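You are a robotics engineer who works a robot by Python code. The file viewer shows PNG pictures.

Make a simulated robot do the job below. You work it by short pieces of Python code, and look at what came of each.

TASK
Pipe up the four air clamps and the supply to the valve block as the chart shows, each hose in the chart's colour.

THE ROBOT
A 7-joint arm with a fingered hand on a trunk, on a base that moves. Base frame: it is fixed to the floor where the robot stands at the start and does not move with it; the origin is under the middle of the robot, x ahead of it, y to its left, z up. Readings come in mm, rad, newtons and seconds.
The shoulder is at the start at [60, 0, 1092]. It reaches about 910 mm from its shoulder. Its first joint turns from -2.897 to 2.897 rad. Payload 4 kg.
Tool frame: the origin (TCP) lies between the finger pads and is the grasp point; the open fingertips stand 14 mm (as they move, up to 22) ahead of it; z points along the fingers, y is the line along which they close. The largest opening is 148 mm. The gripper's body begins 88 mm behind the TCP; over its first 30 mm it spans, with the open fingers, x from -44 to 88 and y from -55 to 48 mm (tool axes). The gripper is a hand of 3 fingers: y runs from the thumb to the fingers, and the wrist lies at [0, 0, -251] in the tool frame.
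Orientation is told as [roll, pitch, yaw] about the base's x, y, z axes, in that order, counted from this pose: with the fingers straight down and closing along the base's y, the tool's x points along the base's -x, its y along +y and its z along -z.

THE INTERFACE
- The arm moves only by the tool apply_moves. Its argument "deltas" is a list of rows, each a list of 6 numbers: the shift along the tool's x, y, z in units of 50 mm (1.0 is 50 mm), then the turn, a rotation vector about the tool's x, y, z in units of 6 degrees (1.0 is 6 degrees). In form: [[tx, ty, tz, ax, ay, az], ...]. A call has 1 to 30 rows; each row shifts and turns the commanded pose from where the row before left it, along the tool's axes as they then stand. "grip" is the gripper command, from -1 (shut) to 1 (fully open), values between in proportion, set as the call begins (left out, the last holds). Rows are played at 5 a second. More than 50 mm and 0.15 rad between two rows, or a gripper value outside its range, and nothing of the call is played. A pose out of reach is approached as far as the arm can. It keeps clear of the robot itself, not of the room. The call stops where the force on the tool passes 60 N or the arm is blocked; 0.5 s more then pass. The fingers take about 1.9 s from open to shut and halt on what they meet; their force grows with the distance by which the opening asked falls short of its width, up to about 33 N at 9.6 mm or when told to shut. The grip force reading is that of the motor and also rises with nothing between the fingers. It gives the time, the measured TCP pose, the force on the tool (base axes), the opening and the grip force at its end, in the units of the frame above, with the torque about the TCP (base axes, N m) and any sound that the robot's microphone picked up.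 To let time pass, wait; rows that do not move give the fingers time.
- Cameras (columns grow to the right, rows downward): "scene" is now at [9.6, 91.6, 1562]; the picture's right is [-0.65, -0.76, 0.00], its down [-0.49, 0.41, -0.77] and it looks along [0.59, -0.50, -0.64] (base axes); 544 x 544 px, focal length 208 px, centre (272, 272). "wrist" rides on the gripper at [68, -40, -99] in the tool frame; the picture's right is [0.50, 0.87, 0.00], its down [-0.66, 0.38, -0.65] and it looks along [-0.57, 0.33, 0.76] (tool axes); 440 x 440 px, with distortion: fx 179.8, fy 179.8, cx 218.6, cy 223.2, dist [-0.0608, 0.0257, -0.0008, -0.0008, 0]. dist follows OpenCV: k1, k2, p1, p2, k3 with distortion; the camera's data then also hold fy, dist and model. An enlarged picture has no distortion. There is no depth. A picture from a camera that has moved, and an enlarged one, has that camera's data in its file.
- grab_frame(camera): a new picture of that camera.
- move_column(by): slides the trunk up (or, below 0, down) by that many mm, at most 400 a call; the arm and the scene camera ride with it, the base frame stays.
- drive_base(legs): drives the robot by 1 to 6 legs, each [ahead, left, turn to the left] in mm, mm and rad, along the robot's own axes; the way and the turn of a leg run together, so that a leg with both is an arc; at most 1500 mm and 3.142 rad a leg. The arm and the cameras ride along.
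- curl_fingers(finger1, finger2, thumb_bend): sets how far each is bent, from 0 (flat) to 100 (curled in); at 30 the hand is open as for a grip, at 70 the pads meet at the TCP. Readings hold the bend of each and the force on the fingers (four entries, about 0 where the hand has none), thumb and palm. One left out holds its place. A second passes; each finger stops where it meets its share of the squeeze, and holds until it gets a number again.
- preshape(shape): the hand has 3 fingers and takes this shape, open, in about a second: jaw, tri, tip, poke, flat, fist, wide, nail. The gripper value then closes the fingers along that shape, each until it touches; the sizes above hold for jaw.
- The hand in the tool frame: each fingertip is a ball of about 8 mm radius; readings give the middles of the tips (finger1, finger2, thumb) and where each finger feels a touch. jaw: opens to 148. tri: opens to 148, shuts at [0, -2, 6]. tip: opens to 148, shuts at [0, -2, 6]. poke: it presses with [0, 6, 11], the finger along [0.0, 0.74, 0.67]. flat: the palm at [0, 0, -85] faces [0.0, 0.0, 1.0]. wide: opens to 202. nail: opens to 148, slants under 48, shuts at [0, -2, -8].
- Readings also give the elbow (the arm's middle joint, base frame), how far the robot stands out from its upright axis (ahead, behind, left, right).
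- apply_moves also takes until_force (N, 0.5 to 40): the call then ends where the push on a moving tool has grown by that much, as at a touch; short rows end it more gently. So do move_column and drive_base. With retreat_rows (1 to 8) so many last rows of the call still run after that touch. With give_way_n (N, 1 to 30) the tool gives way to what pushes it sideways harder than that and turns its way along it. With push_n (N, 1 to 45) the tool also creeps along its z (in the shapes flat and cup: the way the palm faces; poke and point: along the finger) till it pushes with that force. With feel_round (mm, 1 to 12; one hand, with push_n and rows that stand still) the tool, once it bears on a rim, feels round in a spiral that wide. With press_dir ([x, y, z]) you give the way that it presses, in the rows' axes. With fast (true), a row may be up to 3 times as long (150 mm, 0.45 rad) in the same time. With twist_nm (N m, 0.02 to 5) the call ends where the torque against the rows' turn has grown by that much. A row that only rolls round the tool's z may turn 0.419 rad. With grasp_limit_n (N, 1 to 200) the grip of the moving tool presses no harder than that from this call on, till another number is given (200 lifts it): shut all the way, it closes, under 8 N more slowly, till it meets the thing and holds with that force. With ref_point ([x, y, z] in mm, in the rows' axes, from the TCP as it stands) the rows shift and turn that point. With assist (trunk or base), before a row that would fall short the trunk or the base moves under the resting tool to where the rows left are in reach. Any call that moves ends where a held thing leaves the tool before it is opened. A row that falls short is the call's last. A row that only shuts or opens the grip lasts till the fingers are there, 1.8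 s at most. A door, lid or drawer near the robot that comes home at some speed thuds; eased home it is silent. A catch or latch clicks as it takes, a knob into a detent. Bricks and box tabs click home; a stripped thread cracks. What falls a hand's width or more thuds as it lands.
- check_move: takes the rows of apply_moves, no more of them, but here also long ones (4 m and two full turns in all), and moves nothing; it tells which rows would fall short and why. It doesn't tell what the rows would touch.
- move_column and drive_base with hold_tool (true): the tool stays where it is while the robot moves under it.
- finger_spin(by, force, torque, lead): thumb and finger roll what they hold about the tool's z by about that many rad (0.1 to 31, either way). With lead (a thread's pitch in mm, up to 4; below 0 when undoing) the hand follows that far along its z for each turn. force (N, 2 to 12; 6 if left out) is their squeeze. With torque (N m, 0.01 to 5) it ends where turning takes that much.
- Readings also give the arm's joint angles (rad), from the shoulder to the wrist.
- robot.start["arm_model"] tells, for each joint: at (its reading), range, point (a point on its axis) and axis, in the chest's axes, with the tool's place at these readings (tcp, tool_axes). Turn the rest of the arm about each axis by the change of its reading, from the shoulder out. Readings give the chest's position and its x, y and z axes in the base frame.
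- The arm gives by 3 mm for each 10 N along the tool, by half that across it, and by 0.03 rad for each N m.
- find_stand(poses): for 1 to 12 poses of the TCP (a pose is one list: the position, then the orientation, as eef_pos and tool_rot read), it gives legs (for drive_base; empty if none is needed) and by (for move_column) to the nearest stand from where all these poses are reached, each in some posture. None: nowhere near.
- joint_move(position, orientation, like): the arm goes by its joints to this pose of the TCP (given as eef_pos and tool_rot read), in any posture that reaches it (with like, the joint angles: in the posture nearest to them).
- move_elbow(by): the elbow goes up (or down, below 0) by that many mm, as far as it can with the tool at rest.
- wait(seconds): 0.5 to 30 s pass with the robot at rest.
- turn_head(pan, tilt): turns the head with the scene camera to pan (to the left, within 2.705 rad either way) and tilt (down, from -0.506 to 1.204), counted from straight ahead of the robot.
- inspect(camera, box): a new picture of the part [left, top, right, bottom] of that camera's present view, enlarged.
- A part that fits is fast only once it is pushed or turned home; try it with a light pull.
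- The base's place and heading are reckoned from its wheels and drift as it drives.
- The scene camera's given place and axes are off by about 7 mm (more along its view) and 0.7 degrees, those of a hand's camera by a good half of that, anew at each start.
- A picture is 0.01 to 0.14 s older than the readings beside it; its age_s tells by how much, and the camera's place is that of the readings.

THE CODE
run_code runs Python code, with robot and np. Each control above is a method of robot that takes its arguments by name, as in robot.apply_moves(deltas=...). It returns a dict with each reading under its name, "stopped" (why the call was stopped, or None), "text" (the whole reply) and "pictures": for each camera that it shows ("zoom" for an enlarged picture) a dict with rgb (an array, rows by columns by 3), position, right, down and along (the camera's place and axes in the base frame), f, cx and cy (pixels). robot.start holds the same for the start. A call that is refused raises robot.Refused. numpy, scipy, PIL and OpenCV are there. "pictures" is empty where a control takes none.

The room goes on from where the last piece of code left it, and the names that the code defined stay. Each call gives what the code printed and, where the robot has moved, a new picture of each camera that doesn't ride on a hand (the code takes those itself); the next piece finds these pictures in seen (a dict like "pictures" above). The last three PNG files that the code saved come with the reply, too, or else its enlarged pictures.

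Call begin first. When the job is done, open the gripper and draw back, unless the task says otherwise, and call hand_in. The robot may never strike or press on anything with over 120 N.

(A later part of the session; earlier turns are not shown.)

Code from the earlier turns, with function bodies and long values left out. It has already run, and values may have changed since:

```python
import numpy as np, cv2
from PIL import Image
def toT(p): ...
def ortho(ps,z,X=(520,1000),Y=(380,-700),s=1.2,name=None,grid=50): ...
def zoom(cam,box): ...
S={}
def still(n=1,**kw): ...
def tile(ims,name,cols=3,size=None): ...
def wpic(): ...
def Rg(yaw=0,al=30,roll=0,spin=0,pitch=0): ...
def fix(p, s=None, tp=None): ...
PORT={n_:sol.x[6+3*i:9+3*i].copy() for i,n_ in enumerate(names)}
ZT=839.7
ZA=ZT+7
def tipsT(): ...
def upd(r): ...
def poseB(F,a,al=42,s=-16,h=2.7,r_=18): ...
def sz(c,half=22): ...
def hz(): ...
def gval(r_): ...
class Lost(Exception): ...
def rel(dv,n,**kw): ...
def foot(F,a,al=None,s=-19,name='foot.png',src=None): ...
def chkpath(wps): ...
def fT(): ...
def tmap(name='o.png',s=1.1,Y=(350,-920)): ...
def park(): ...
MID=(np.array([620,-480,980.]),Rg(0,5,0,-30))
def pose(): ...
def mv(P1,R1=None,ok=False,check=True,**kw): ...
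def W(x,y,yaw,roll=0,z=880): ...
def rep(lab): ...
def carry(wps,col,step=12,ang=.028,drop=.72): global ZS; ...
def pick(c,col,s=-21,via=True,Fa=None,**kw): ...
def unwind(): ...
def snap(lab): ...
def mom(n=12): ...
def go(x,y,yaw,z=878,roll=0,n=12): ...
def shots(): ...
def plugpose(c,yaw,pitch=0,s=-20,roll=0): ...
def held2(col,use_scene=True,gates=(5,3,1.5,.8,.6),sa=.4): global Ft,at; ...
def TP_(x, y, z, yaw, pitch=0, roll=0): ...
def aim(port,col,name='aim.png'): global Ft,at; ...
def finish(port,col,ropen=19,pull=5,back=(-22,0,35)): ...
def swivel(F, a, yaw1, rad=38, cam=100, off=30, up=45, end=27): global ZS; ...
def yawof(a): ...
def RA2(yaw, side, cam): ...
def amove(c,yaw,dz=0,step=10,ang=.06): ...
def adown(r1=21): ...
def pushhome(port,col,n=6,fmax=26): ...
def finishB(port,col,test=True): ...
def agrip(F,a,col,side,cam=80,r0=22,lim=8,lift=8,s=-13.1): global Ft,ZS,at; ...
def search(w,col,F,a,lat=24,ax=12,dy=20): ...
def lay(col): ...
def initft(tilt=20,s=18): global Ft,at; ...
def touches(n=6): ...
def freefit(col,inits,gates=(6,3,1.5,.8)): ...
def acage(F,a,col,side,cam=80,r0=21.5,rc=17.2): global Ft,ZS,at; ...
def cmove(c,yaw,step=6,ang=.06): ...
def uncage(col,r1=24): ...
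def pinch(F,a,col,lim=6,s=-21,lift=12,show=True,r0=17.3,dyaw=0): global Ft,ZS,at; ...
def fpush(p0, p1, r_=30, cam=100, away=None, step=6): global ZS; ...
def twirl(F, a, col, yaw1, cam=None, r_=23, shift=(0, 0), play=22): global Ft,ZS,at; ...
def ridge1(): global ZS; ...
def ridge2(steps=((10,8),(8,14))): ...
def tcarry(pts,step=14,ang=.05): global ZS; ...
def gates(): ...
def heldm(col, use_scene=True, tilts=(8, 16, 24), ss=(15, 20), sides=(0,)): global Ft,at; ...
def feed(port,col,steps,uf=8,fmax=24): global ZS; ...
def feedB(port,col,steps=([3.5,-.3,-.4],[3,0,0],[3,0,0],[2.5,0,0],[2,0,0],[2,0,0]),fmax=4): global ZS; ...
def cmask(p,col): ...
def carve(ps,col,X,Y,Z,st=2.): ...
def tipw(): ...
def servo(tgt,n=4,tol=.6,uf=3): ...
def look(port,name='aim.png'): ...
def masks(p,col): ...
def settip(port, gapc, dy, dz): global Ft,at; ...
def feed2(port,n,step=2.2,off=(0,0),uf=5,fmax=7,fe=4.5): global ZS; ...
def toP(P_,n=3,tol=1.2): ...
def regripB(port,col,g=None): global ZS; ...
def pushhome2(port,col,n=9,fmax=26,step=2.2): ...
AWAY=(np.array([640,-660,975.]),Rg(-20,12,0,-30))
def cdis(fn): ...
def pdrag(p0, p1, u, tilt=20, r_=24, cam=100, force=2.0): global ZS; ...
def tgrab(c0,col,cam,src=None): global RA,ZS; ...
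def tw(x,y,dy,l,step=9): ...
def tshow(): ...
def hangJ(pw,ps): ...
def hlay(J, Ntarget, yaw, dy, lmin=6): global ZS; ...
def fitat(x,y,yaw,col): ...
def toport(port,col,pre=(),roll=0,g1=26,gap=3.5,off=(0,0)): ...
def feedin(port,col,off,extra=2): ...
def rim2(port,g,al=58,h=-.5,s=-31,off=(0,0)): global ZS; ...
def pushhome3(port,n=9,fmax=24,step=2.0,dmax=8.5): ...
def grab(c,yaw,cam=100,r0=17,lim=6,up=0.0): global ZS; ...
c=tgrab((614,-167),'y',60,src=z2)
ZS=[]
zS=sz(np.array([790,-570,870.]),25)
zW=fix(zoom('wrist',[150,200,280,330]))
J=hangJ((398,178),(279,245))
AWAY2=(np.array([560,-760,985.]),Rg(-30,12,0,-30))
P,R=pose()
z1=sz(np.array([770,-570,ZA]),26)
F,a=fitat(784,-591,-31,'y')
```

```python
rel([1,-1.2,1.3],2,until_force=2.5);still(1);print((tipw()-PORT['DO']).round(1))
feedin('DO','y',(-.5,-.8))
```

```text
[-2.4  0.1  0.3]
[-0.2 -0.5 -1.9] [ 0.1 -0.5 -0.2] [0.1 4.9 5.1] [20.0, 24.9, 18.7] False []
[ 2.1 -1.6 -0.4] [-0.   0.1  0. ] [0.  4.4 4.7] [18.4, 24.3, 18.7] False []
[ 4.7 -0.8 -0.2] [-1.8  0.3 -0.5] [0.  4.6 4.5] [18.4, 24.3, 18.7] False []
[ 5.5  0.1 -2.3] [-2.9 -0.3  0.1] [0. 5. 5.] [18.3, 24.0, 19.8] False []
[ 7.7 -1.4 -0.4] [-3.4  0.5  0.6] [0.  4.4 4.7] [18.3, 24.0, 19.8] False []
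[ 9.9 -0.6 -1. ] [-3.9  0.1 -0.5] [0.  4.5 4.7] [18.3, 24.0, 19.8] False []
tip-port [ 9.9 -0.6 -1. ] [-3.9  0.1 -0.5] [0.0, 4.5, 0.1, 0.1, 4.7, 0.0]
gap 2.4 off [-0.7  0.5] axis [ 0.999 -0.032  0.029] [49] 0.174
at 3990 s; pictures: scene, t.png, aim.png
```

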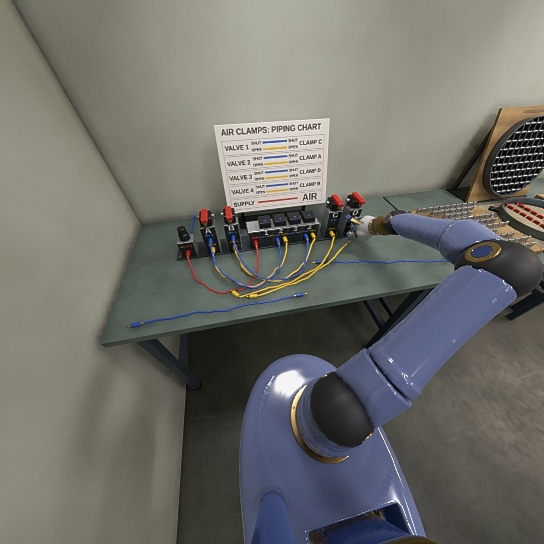

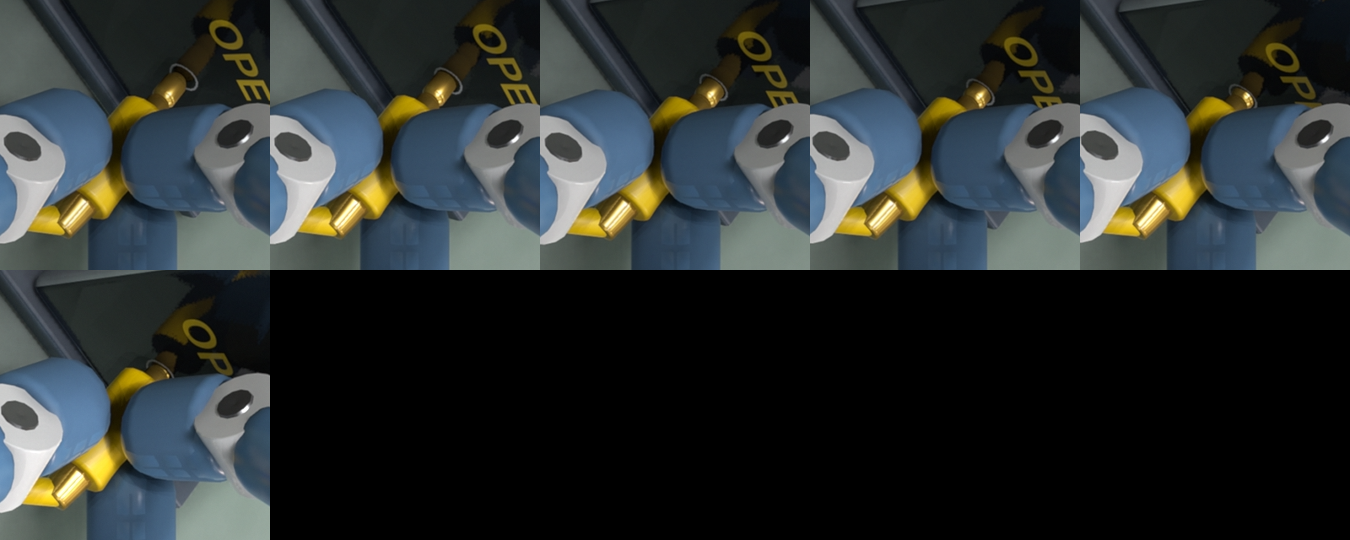

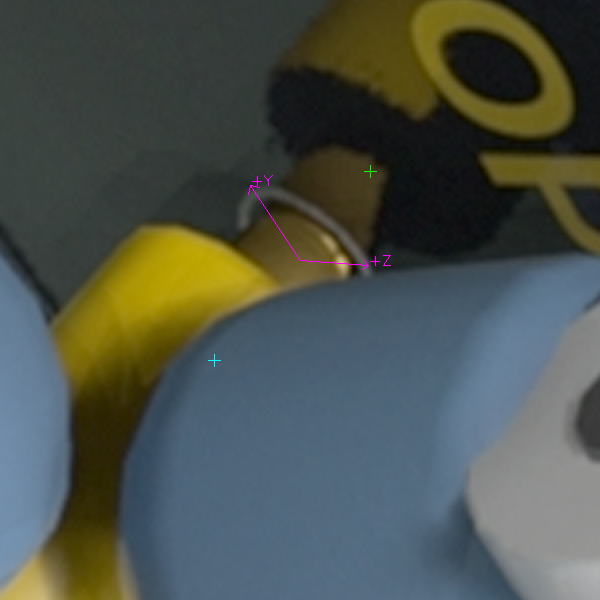

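```python
def rim2(port,g,al=58,h=-2,s=-31,off=(0,0),curl=74):
    global ZS
    Fp=PORT[port]+[-g,off[0],off[1]];P_,R_=poseB(Fp,np.array([1.,0,0]),al,s=s,h=h,r_=13)
    r=mv(P_,R_,step=2.5,ang=.03,until_force=4,ok=True);still(1);e=toP(P_,tol=1.0);print('to rim',e.round(1),fT(),S['finger forces'],r['stopped'] is not None)
    if np.linalg.norm(e)>3: raise Lost('regrip blocked')
    ZS=[hz()];upd(robot.curl_fingers(finger2=curl,thumb_bend=curl));still(1);print(S['finger forces'],S['bend'],(tipsT()-Fp).round(1).tolist(),fT());ZS.append(hz())
def seat(port,col,g=5.5,ro=18.8,**kw):
    f=fT()[0]
    if f<-3 and S['finger forces'][1]>1: rel([f*.3,0,0],2)
    still(1,grip=gval(ro),grasp_limit_n=200);still(1)
    rim2(port,g,**kw);ok=pushhome3(port);print('snap',ok)
    if ok: print('gap',finishB(port,col))
    return ok
seat('DO','y',5.3)
```

```text
to rim [0.5 0.  0.6] [0.1 0.7 0.6] [0.0, 0.0, 0.0, 0.0, 0.0, 0.0] False
[0.0, 10.8, 0.1, 0.0, 12.2, 0.0] [64.0, 68.0, 70.0] [[-19.8, 2.3, 17.6], [-30.6, -11.0, -0.0], [-32.3, 7.2, 0.2]] [-6.3  2.6 -0.3]
[ 0.3 -0.1  0. ] [-9.9  3.7  0. ] [0.0, 11.3, 0.0, 0.0, 13.8, 0.0] []
[0.3 0.  0.1] [-11.    1.6   0.3] [0.0, 12.0, 0.0, 0.0, 13.5, 0.0] []
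[0.4 0.1 0.1] [-11.5   2.4   0.3] [0.0, 12.3, 0.0, 0.1, 14.4, 0.1] []
[-0.1 -0.4 -1.2] [-18.9   0.7  -0.5] [0.0, 14.2, 0.2, 0.0, 16.3, 0.0] []
[ 5.5  1.7 -0.7] [-10.9   0.6   0.3] [0.0, 14.0, 0.0, 0.0, 11.8, 0.0] ['heard: snap']
snap True
pull [(0.1, 2.1), (0.1, 2.2), (0.1, 6.4)] [1.8, 5.6, 0.0, 0.1, 5.8, 0.1]
gap 0.0 off [0.6 0.8] axis [ 1.    -0.006 -0.006] [123] 0.09
back None [-0.3  0.1 -0.1]
gap 0.03117645140548575
at 4018 s; pictures: scene, t.png, aim.png
```

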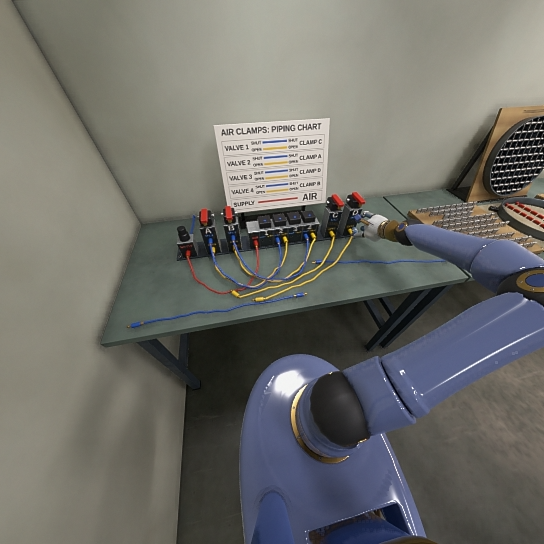

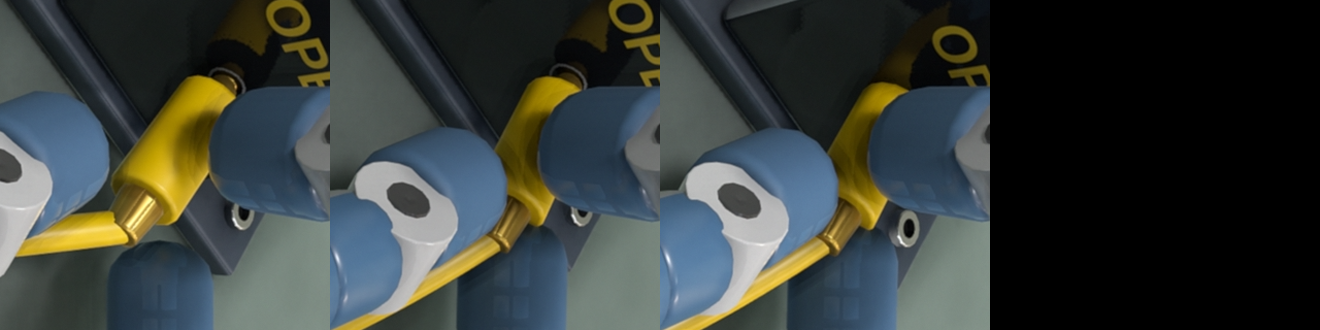

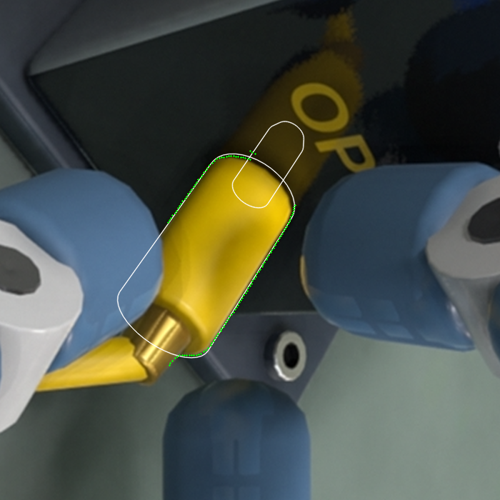

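```python
print(toT(S['elbow']).round(0))
unwind();mv(*AWAY);zs=tmap(Y=(350,-950),s=1.0)
z2=sz(np.array([620,-150,ZA]),38);ortho([z2],ZT+3,(540,720),(20,-320),3.3,'t.png');print(S['joint angles'])
```

```text
[ 296. -508. 1183.]
jm [0.54 0.03 0.06 1.79 0.09 1.17 0.54] [0.866, 0.026, 0.394, 1.791, 0.075, 1.171, 0.553] None
[1.011, 0.581, 0.211, 1.223, -0.019, 1.168, 0.557]
at 4024 s; pictures: scene, o.png, t.png
```

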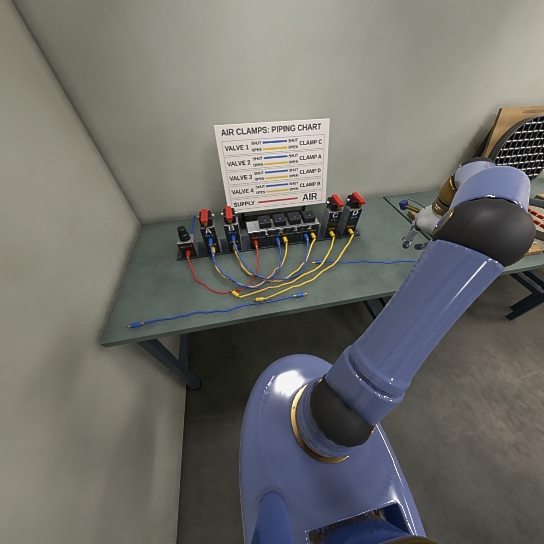

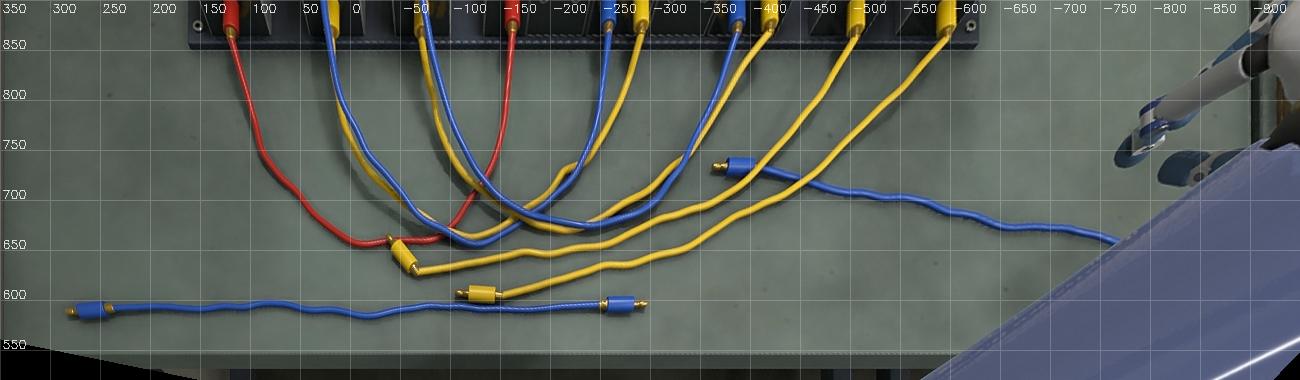

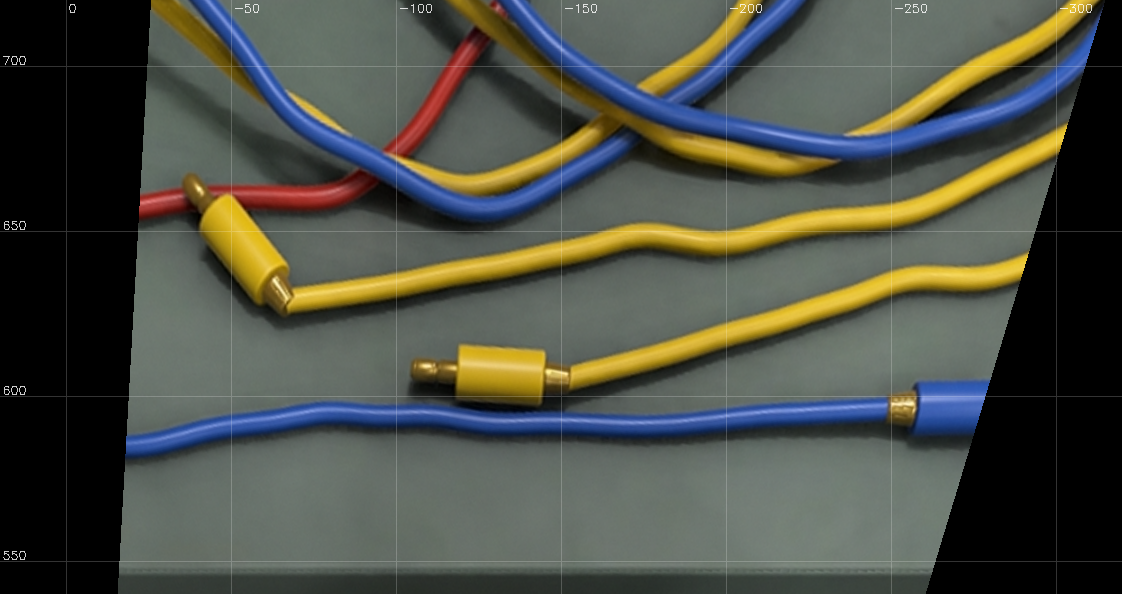

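```python
c=tgrab((703,-528),'b',80);
tw(c[0],c[1]-4,0,8);tw(692,-590,0,8,7);tw(675,-640,0,8,7);tw(635,-645,0,8,7)
tshow();Image.fromarray(sz(np.array([680,-520,850.]),50)['rgb']).save('o.png')
```

```text
hose [ 703.8 -527.6] 77.9
down [-0.9  0.5 -0.3] None [-0.7 -0.7  1.3]
[70.0, 70.0, 70.0] [0.0, 0.0, 0.1, 0.0, 0.0, 0.1] [ 0.8 -0.9  5.8] [-0.1  0.2  2.4]
[ 703.8 -531.6    0.     8. ] [ 0.4  0.2 -0.1] 5.9
[ 692 -590    0    8] [ 0.1  0.2 -1.1] 6.2
[ 675 -640    0    8] [ 0.8  0.4 -0.1] 5.9
[ 635 -645    0    8] [ 0.2 -0.2  0. ] 5.8
at 4041 s; pictures: scene, t.png, o.png
```

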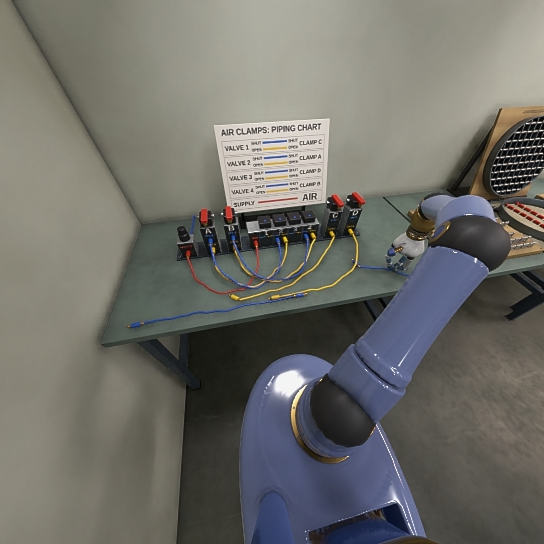

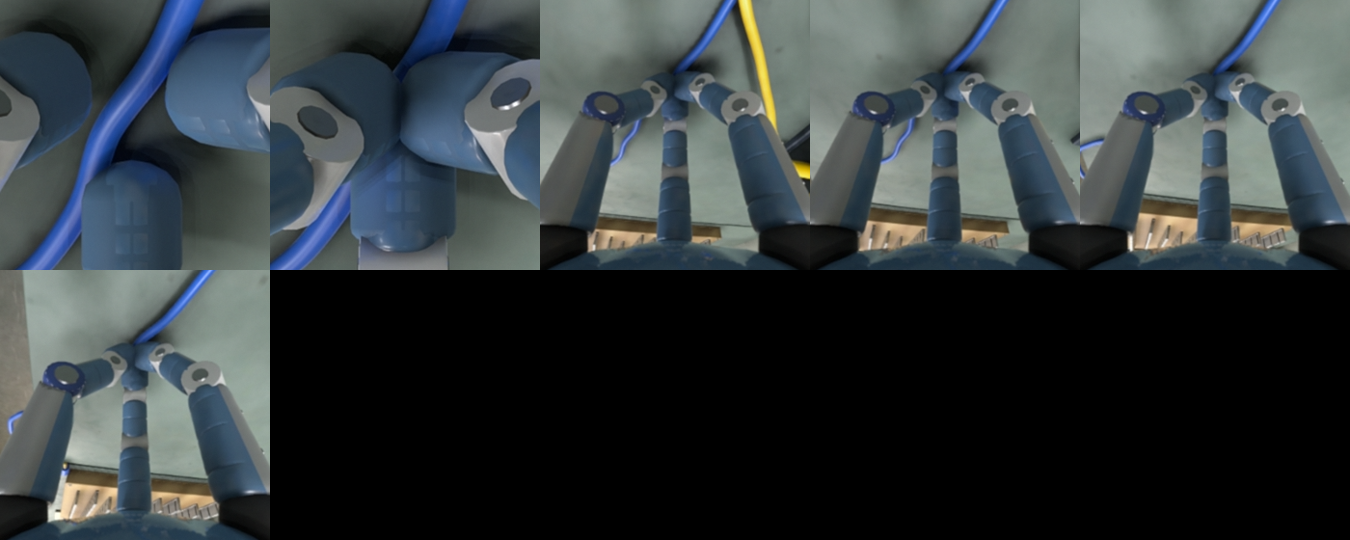

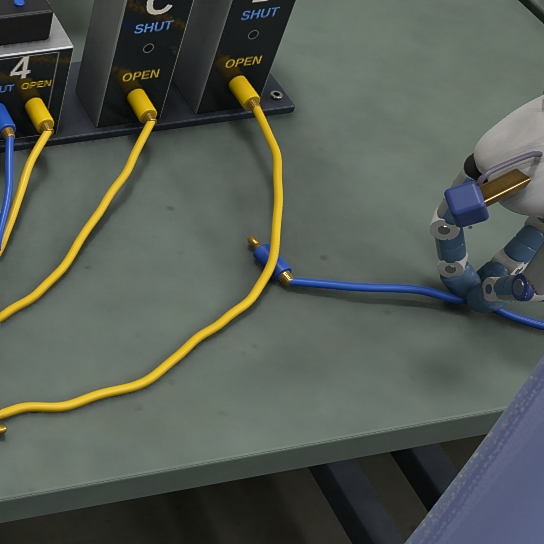

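```python
w=fix(wpic());Image.fromarray(w['rgb']).resize((880,880)).save('o.png')
ortho([w],ZT+3,(450,800),(-550,-1000),2,'t.png');
```

```text
at 4041 s; pictures: o.png, t.png
```

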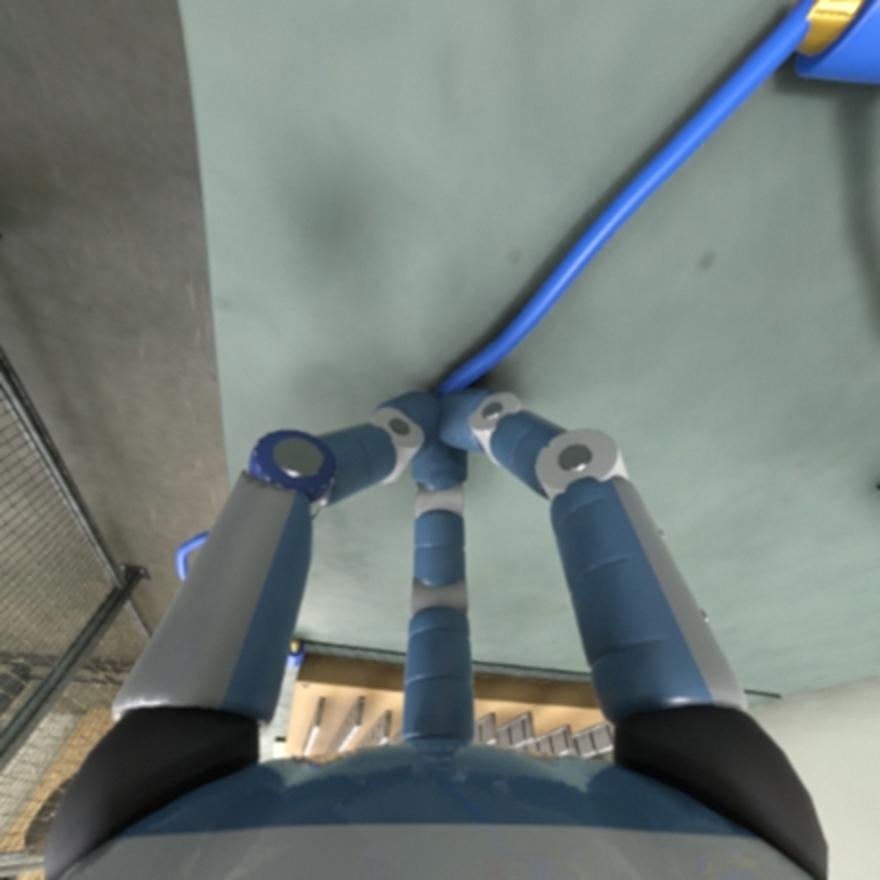

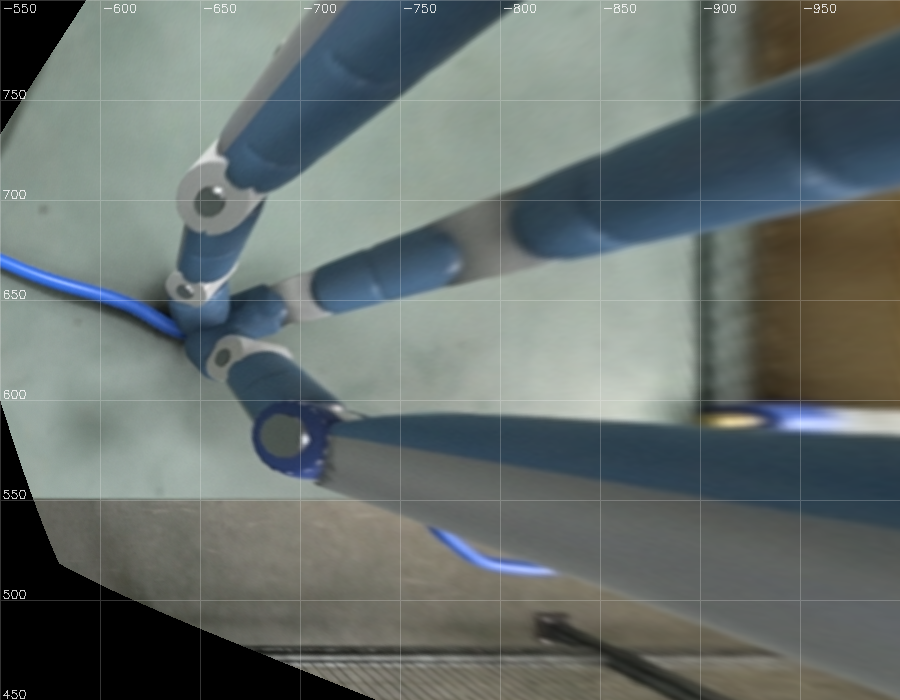

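```python
ZS=[]
tw(645,-645,18,8,5);tw(655,-630,36,8,5);tw(660,-590,36,8,5)
w=fix(wpic());ortho([w],ZT+3,(450,800),(-450,-1000),1.6,'t.png');Image.fromarray(sz(np.array([680,-520,850.]),60)['rgb']).save('o.png')
```

```text
[ 645 -645   18    8] [ 0.1 -0.3 -0.4] 6.5
[ 655 -630   36    8] [-0.4  1.1  0.2] 6.0
[ 660 -590   36    8] [ 1.1 -0.1  0.3] 5.6
at 4046 s; pictures: scene, t.png, o.png
```

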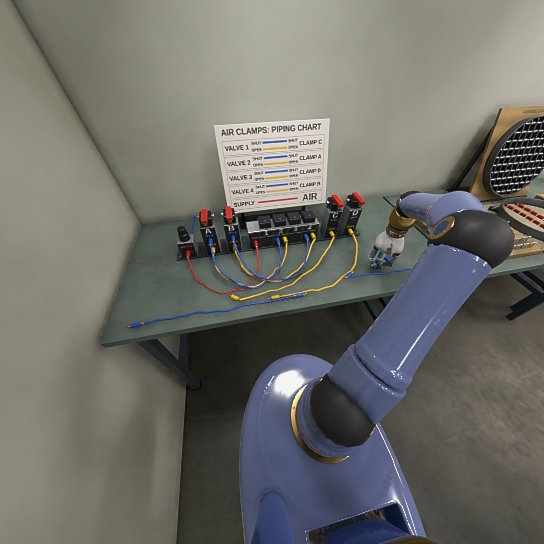

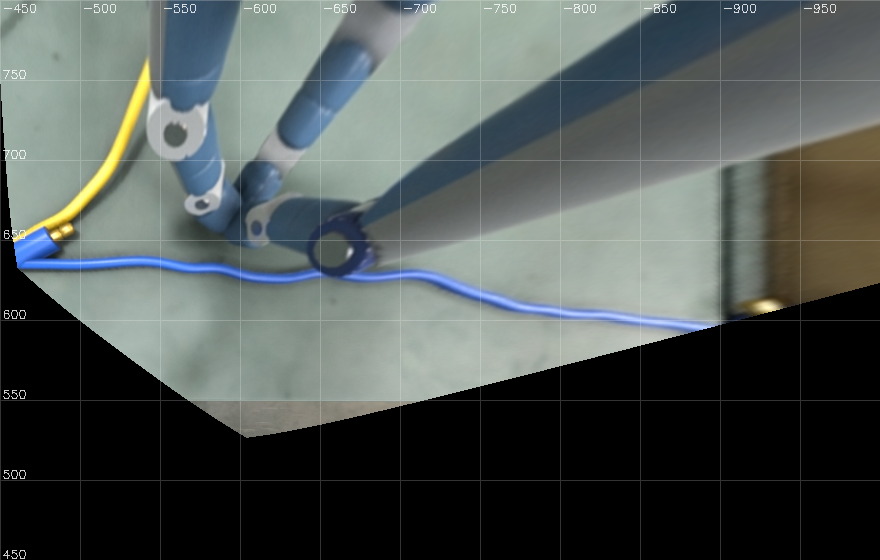

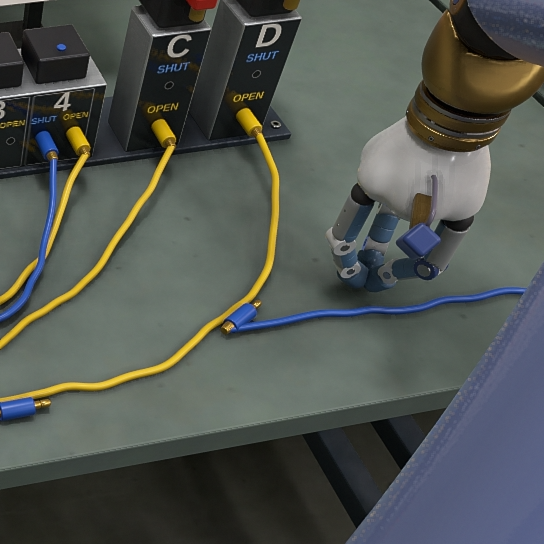

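```python
still(1,grip=gval(17),grasp_limit_n=200);rel([0,0,60],5);park();zs=tmap(Y=(350,-1000),s=1.0)
z2=sz(np.array([620,-180,ZA]),40);ortho([z2],ZT+3,(540,720),(0,-360),3.2,'t.png');
```

```text
at 4053 s; pictures: scene, o.png, t.png
```

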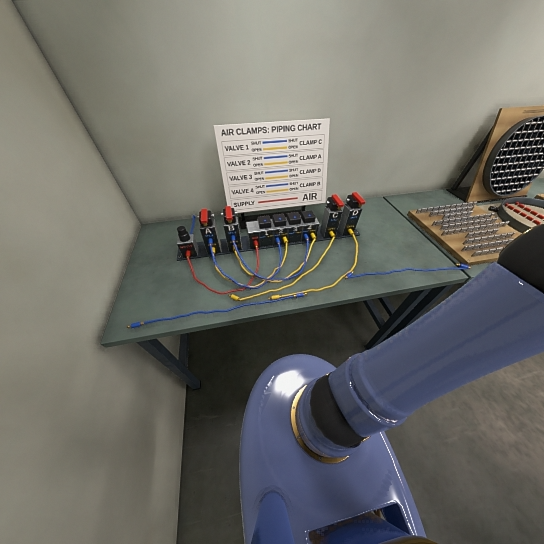

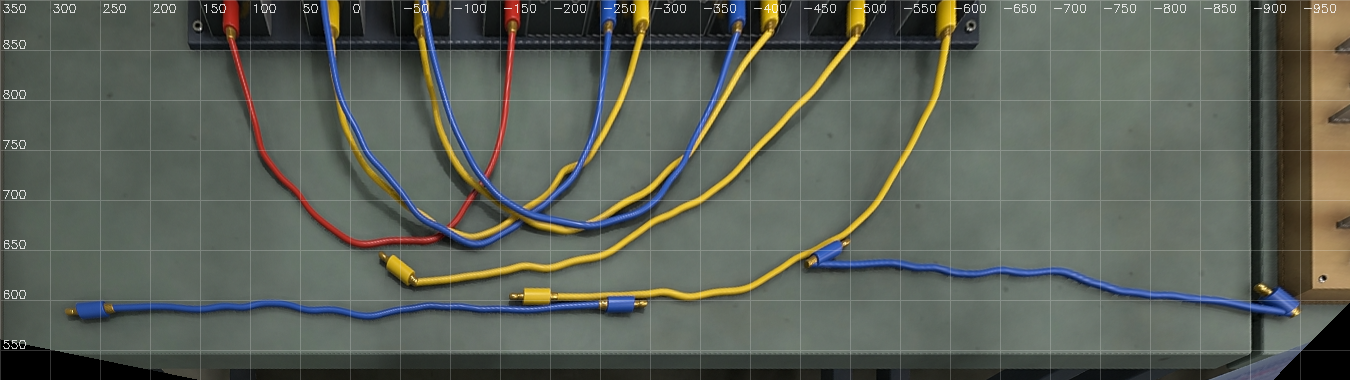

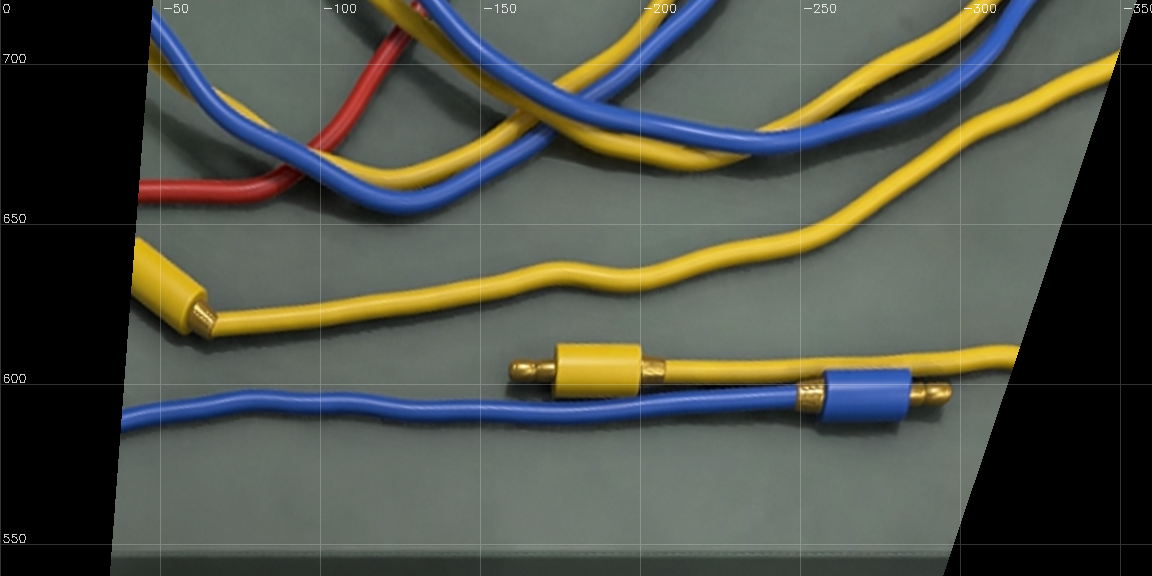

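```python
F,a=fitat(640,-38,50,'y');AL=44
o=foot(F,a,s=-21)
still(1,grip=gval(20.5),grasp_limit_n=200);mv(*MID)
mv([735,-229,955],Rg(0,15,0,-30));mv([740,-229,945],Rg(0,52,0,-30),ang=.06);print(S['joint angles'])
P_,R_=poseB(F,a,AL,s=-21,h=2,r_=17.3)
print(chkpath([(np.array([690,-130,935.]),Rg(28,48,0,-30)),(P_+[0,0,75],R_),(P_,R_),W(626,-54,48,z=897),W(660,-110,35,z=912),W(705,-170,12,z=917),W(765,-210,-7,z=912),W(815,-218,0,-9,z=896)]))
```

```text
[636.3 -40.3 846.7] 51.9 [187] 0.093
[-0.565, 0.096, -0.583, 2.384, -0.197, -0.241, 1.271]
every row is in reach
at 4062 s; pictures: scene, foot.png
```

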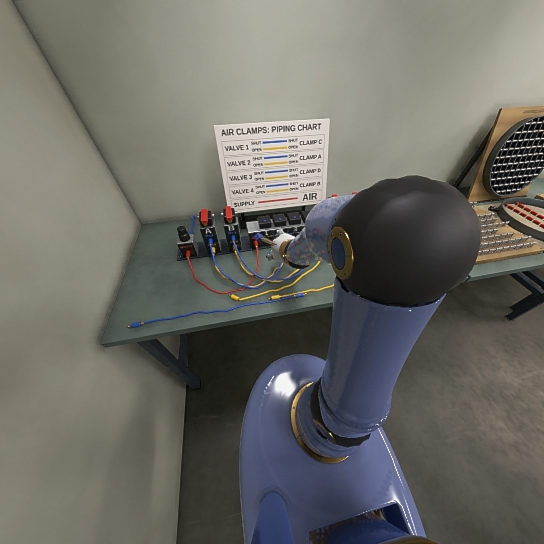

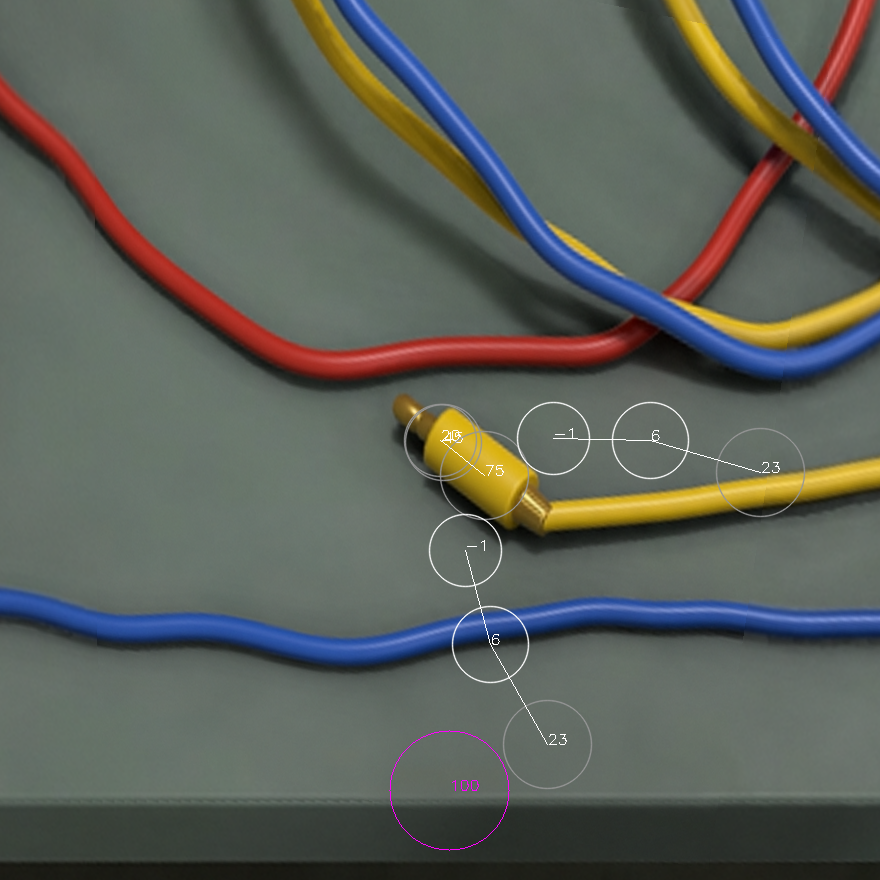

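```python
mv([690,-130,935],Rg(28,48,0,-30));print(S['joint angles'])
pick(None,'y',via=False,Fa=(F,a),lift=12,lim=6,repress=True);print(toT(S['elbow']).round(0),S['fingertips'])
```

```text
[-0.41, 0.023, -0.372, 2.44, -1.267, -0.353, 1.99]
refit [ 0.7 -0.1  0. ] [ 0.612  0.791 -0.002] [175] 0.128
down [-0.1  0.2  0.9] eased 0 [-0.1  0.2  0.9] [0.1, 0.1, 0.1, 0.1, 0.9, 0.0]
closed [0.0, 2.8, 0.0, 0.0, 3.0, 0.1] [[-9.2, -0.2, 16.7], [-18.3, -12.1, 4.4], [-21.0, 12.8, 3.6]] [ 0.9 -0.3 -0.1]
held [0.6, 4.9, 0.1, 0.1, 5.3, 0.0] [72.0, 67.0, 66.0] [[2.7, 0.1, 10.9], [-9.2, 2.6, 7.4], [-4.4, -8.8, 6.5]]
[ 2.8  3.4 22.1] [0.618 0.357 0.7  ] [-0.471, 0.173, -0.368, 2.498, -1.393, -0.604, 1.813]
[ 338. -199. 1323.] [[4.2, 3.0, 1.6], [-11.3, 7.3, 5.3], [-0.2, -13.9, 6.2]]
at 4078 s; pictures: scene, t.png
```

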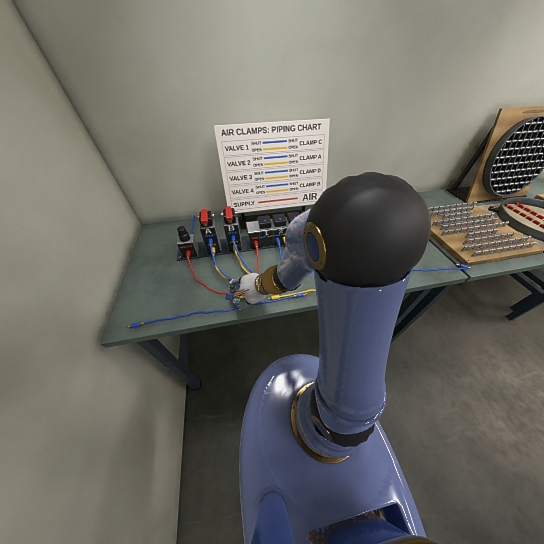

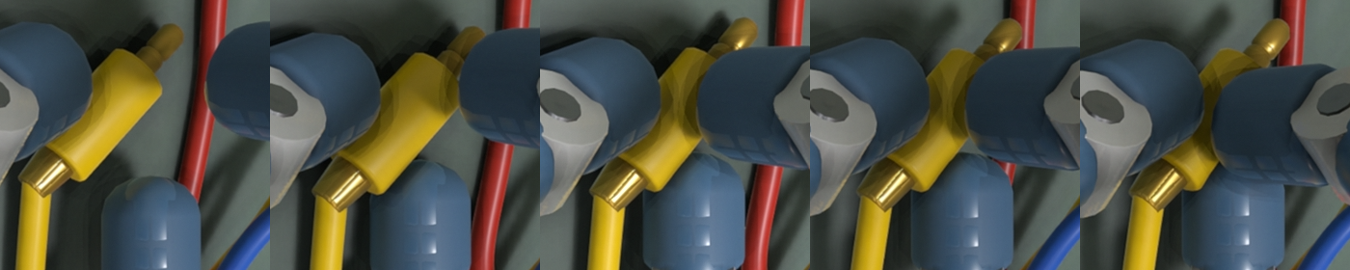

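```python
carry([plugpose((632,-62,882),48),plugpose((665,-112,897),34),plugpose((708,-168,902),14),plugpose((762,-208,899),-3)],'y',step=7,ang=.03,drop=.6)
print(S['touch'],toT(S['elbow']).round(0));Image.fromarray(wpic()['rgb']).resize((660,660)).save('o.png')
```

```text
[632. -59. 895.] 5.4 0.4 [72.0, 67.0, 66.0] [-0.492, 0.089, -0.356, 2.492, -1.421, -0.501, 1.923]
[ 665. -109.  911.] 5.35 0.3 [72.0, 67.0, 66.0] [-0.459, 0.042, -0.382, 2.477, -1.332, -0.374, 1.995]
[ 709. -167.  914.] 5.3 0.2 [73.0, 67.0, 66.0] [-0.466, 0.089, -0.41, 2.403, -0.967, -0.192, 1.899]
[ 764. -205.  911.] 5.25 0.1 [73.0, 67.0, 66.0] [-0.737, 0.264, -0.702, 2.248, -0.449, -0.099, 1.684]
[None, [-10.1, 1.0, 7.1], [-4.7, -10.4, 6.3]] [ 347. -172. 1315.]
at 4088 s; pictures: scene, t.png, o.png
```

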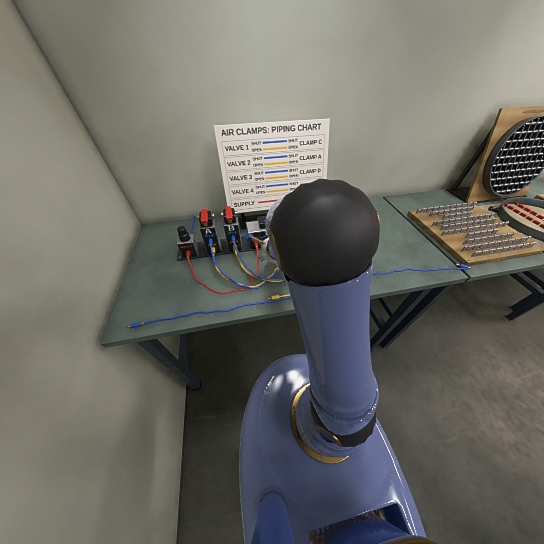

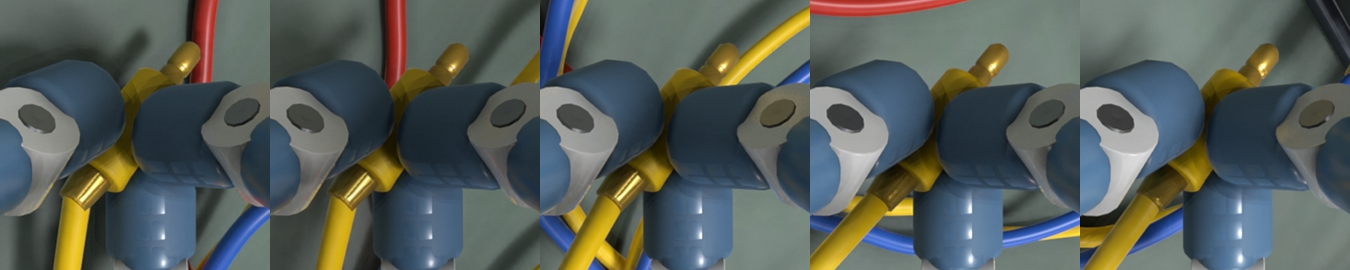

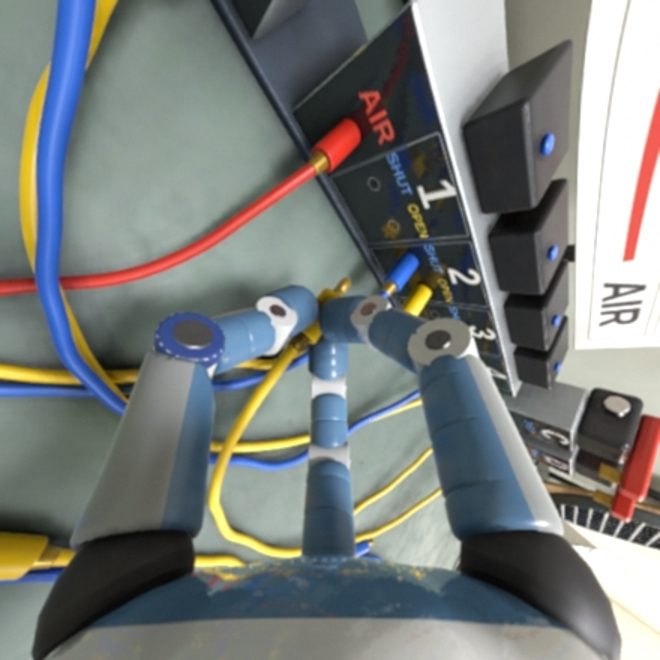

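```python
off=toport('1O','y',[plugpose((795,-216,893),0,roll=-6)],roll=-9)
```

```text
[ 797. -213.  906.] 5.25 0.0 [73.0, 67.0, 66.0] [-0.586, 0.347, -0.569, 2.131, -0.522, -0.061, 1.66]
[ 812. -214.  895.] 5.3 0.0 [73.0, 67.0, 66.0] [-0.658, 0.438, -0.646, 2.079, -0.49, -0.068, 1.646]
contacts s [-19.8 -21.1] Ft [ 3.1  1.8 23.9] axis [ 0.997 -0.001  0.083] tilt to z 41.8 [94] 0.106
tip-port [-12.1   2.2  -3.7] axis [ 0.998 -0.009 -0.066] ring (array([ 0. ,  0.3, -1. ]), 0.9)
tip-port [-2.9 -0.6  0.6] [-0.3 -0.4 -0.1] [0.0, 5.1, 0.0, 0.1, 5.3, 0.0]
off [ 0.2 -0.6] axis [ 1.    -0.    -0.011]
at 4093 s; pictures: scene, t.png, o.png, aim.png
```

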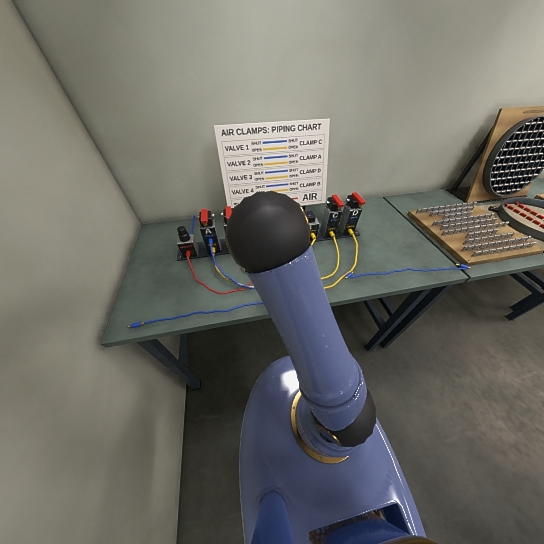

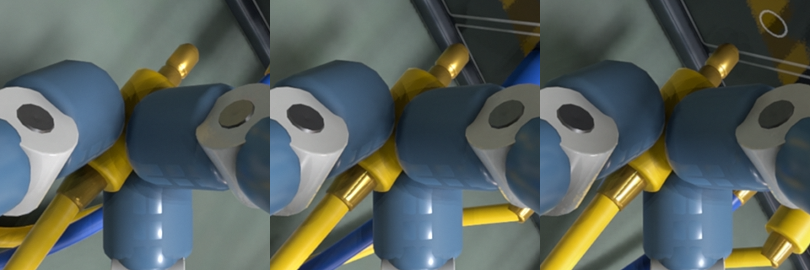

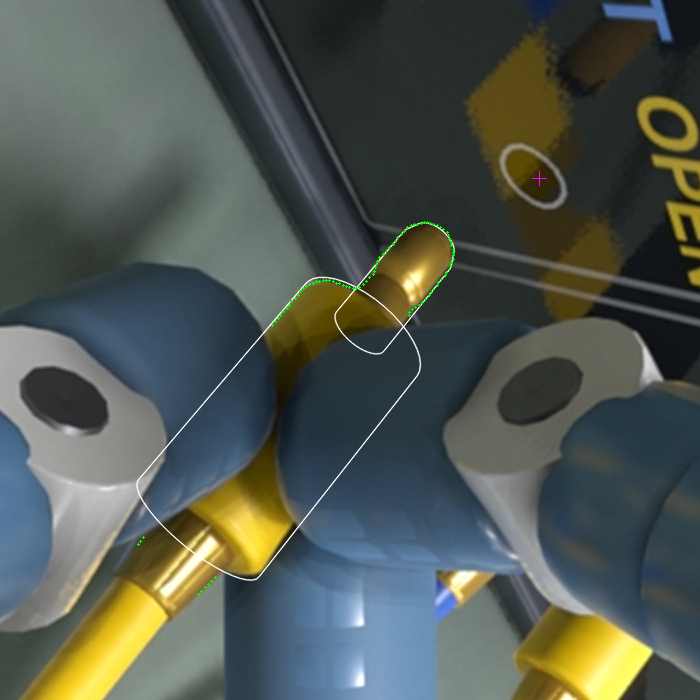

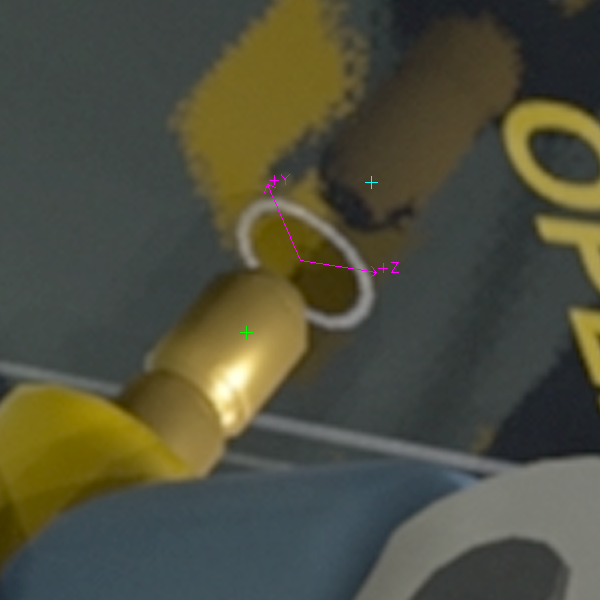

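```python
feedin('1O','y',(-.9,-.5))
```

```text
[-2.  -0.5  0. ] [-0.8 -0.2  0.7] [0.  5.1 5.5] [17.3, 24.6, 16.1] False []
[ 1.2 -1.4 -1. ] [ 0.3  0.1 -0.9] [0.1 5.2 5.5] [17.3, 24.6, 16.1] False []
[ 4.5 -0.6  0.2] [-1.2 -0.1  0.2] [0.1 5.4 5.5] [16.7, 23.6, 16.1] False []
[5.3 0.  0.1] [-2.5 -1.   0.3] [0.1 5.8 5.7] [16.7, 24.1, 16.0] False []
[ 6.1 -0.1 -1.3] [-4.6 -0.5  0.1] [0.1 5.8 6. ] [16.7, 25.3, 17.3] False []
[ 8.1 -1.1  0.2] [-4.1  1.2  0.1] [0.0, 5.5, 0.0, 0.1, 6.1, 0.1]
[ 9.3 -1.8 -0.1] [-5.9  1.1  0.2] [0.0, 4.9, 0.1, 0.0, 6.0, 0.1]
tip-port [ 9.3 -1.8 -0.1] [-5.9  1.1  0.2] [0.0, 4.9, 0.1, 0.0, 6.0, 0.1]
gap 5.6 off [-0.2  0.2] axis [ 1.     0.002 -0.001] [77] 0.138
at 4101 s; pictures: scene, t.png, aim.png
```

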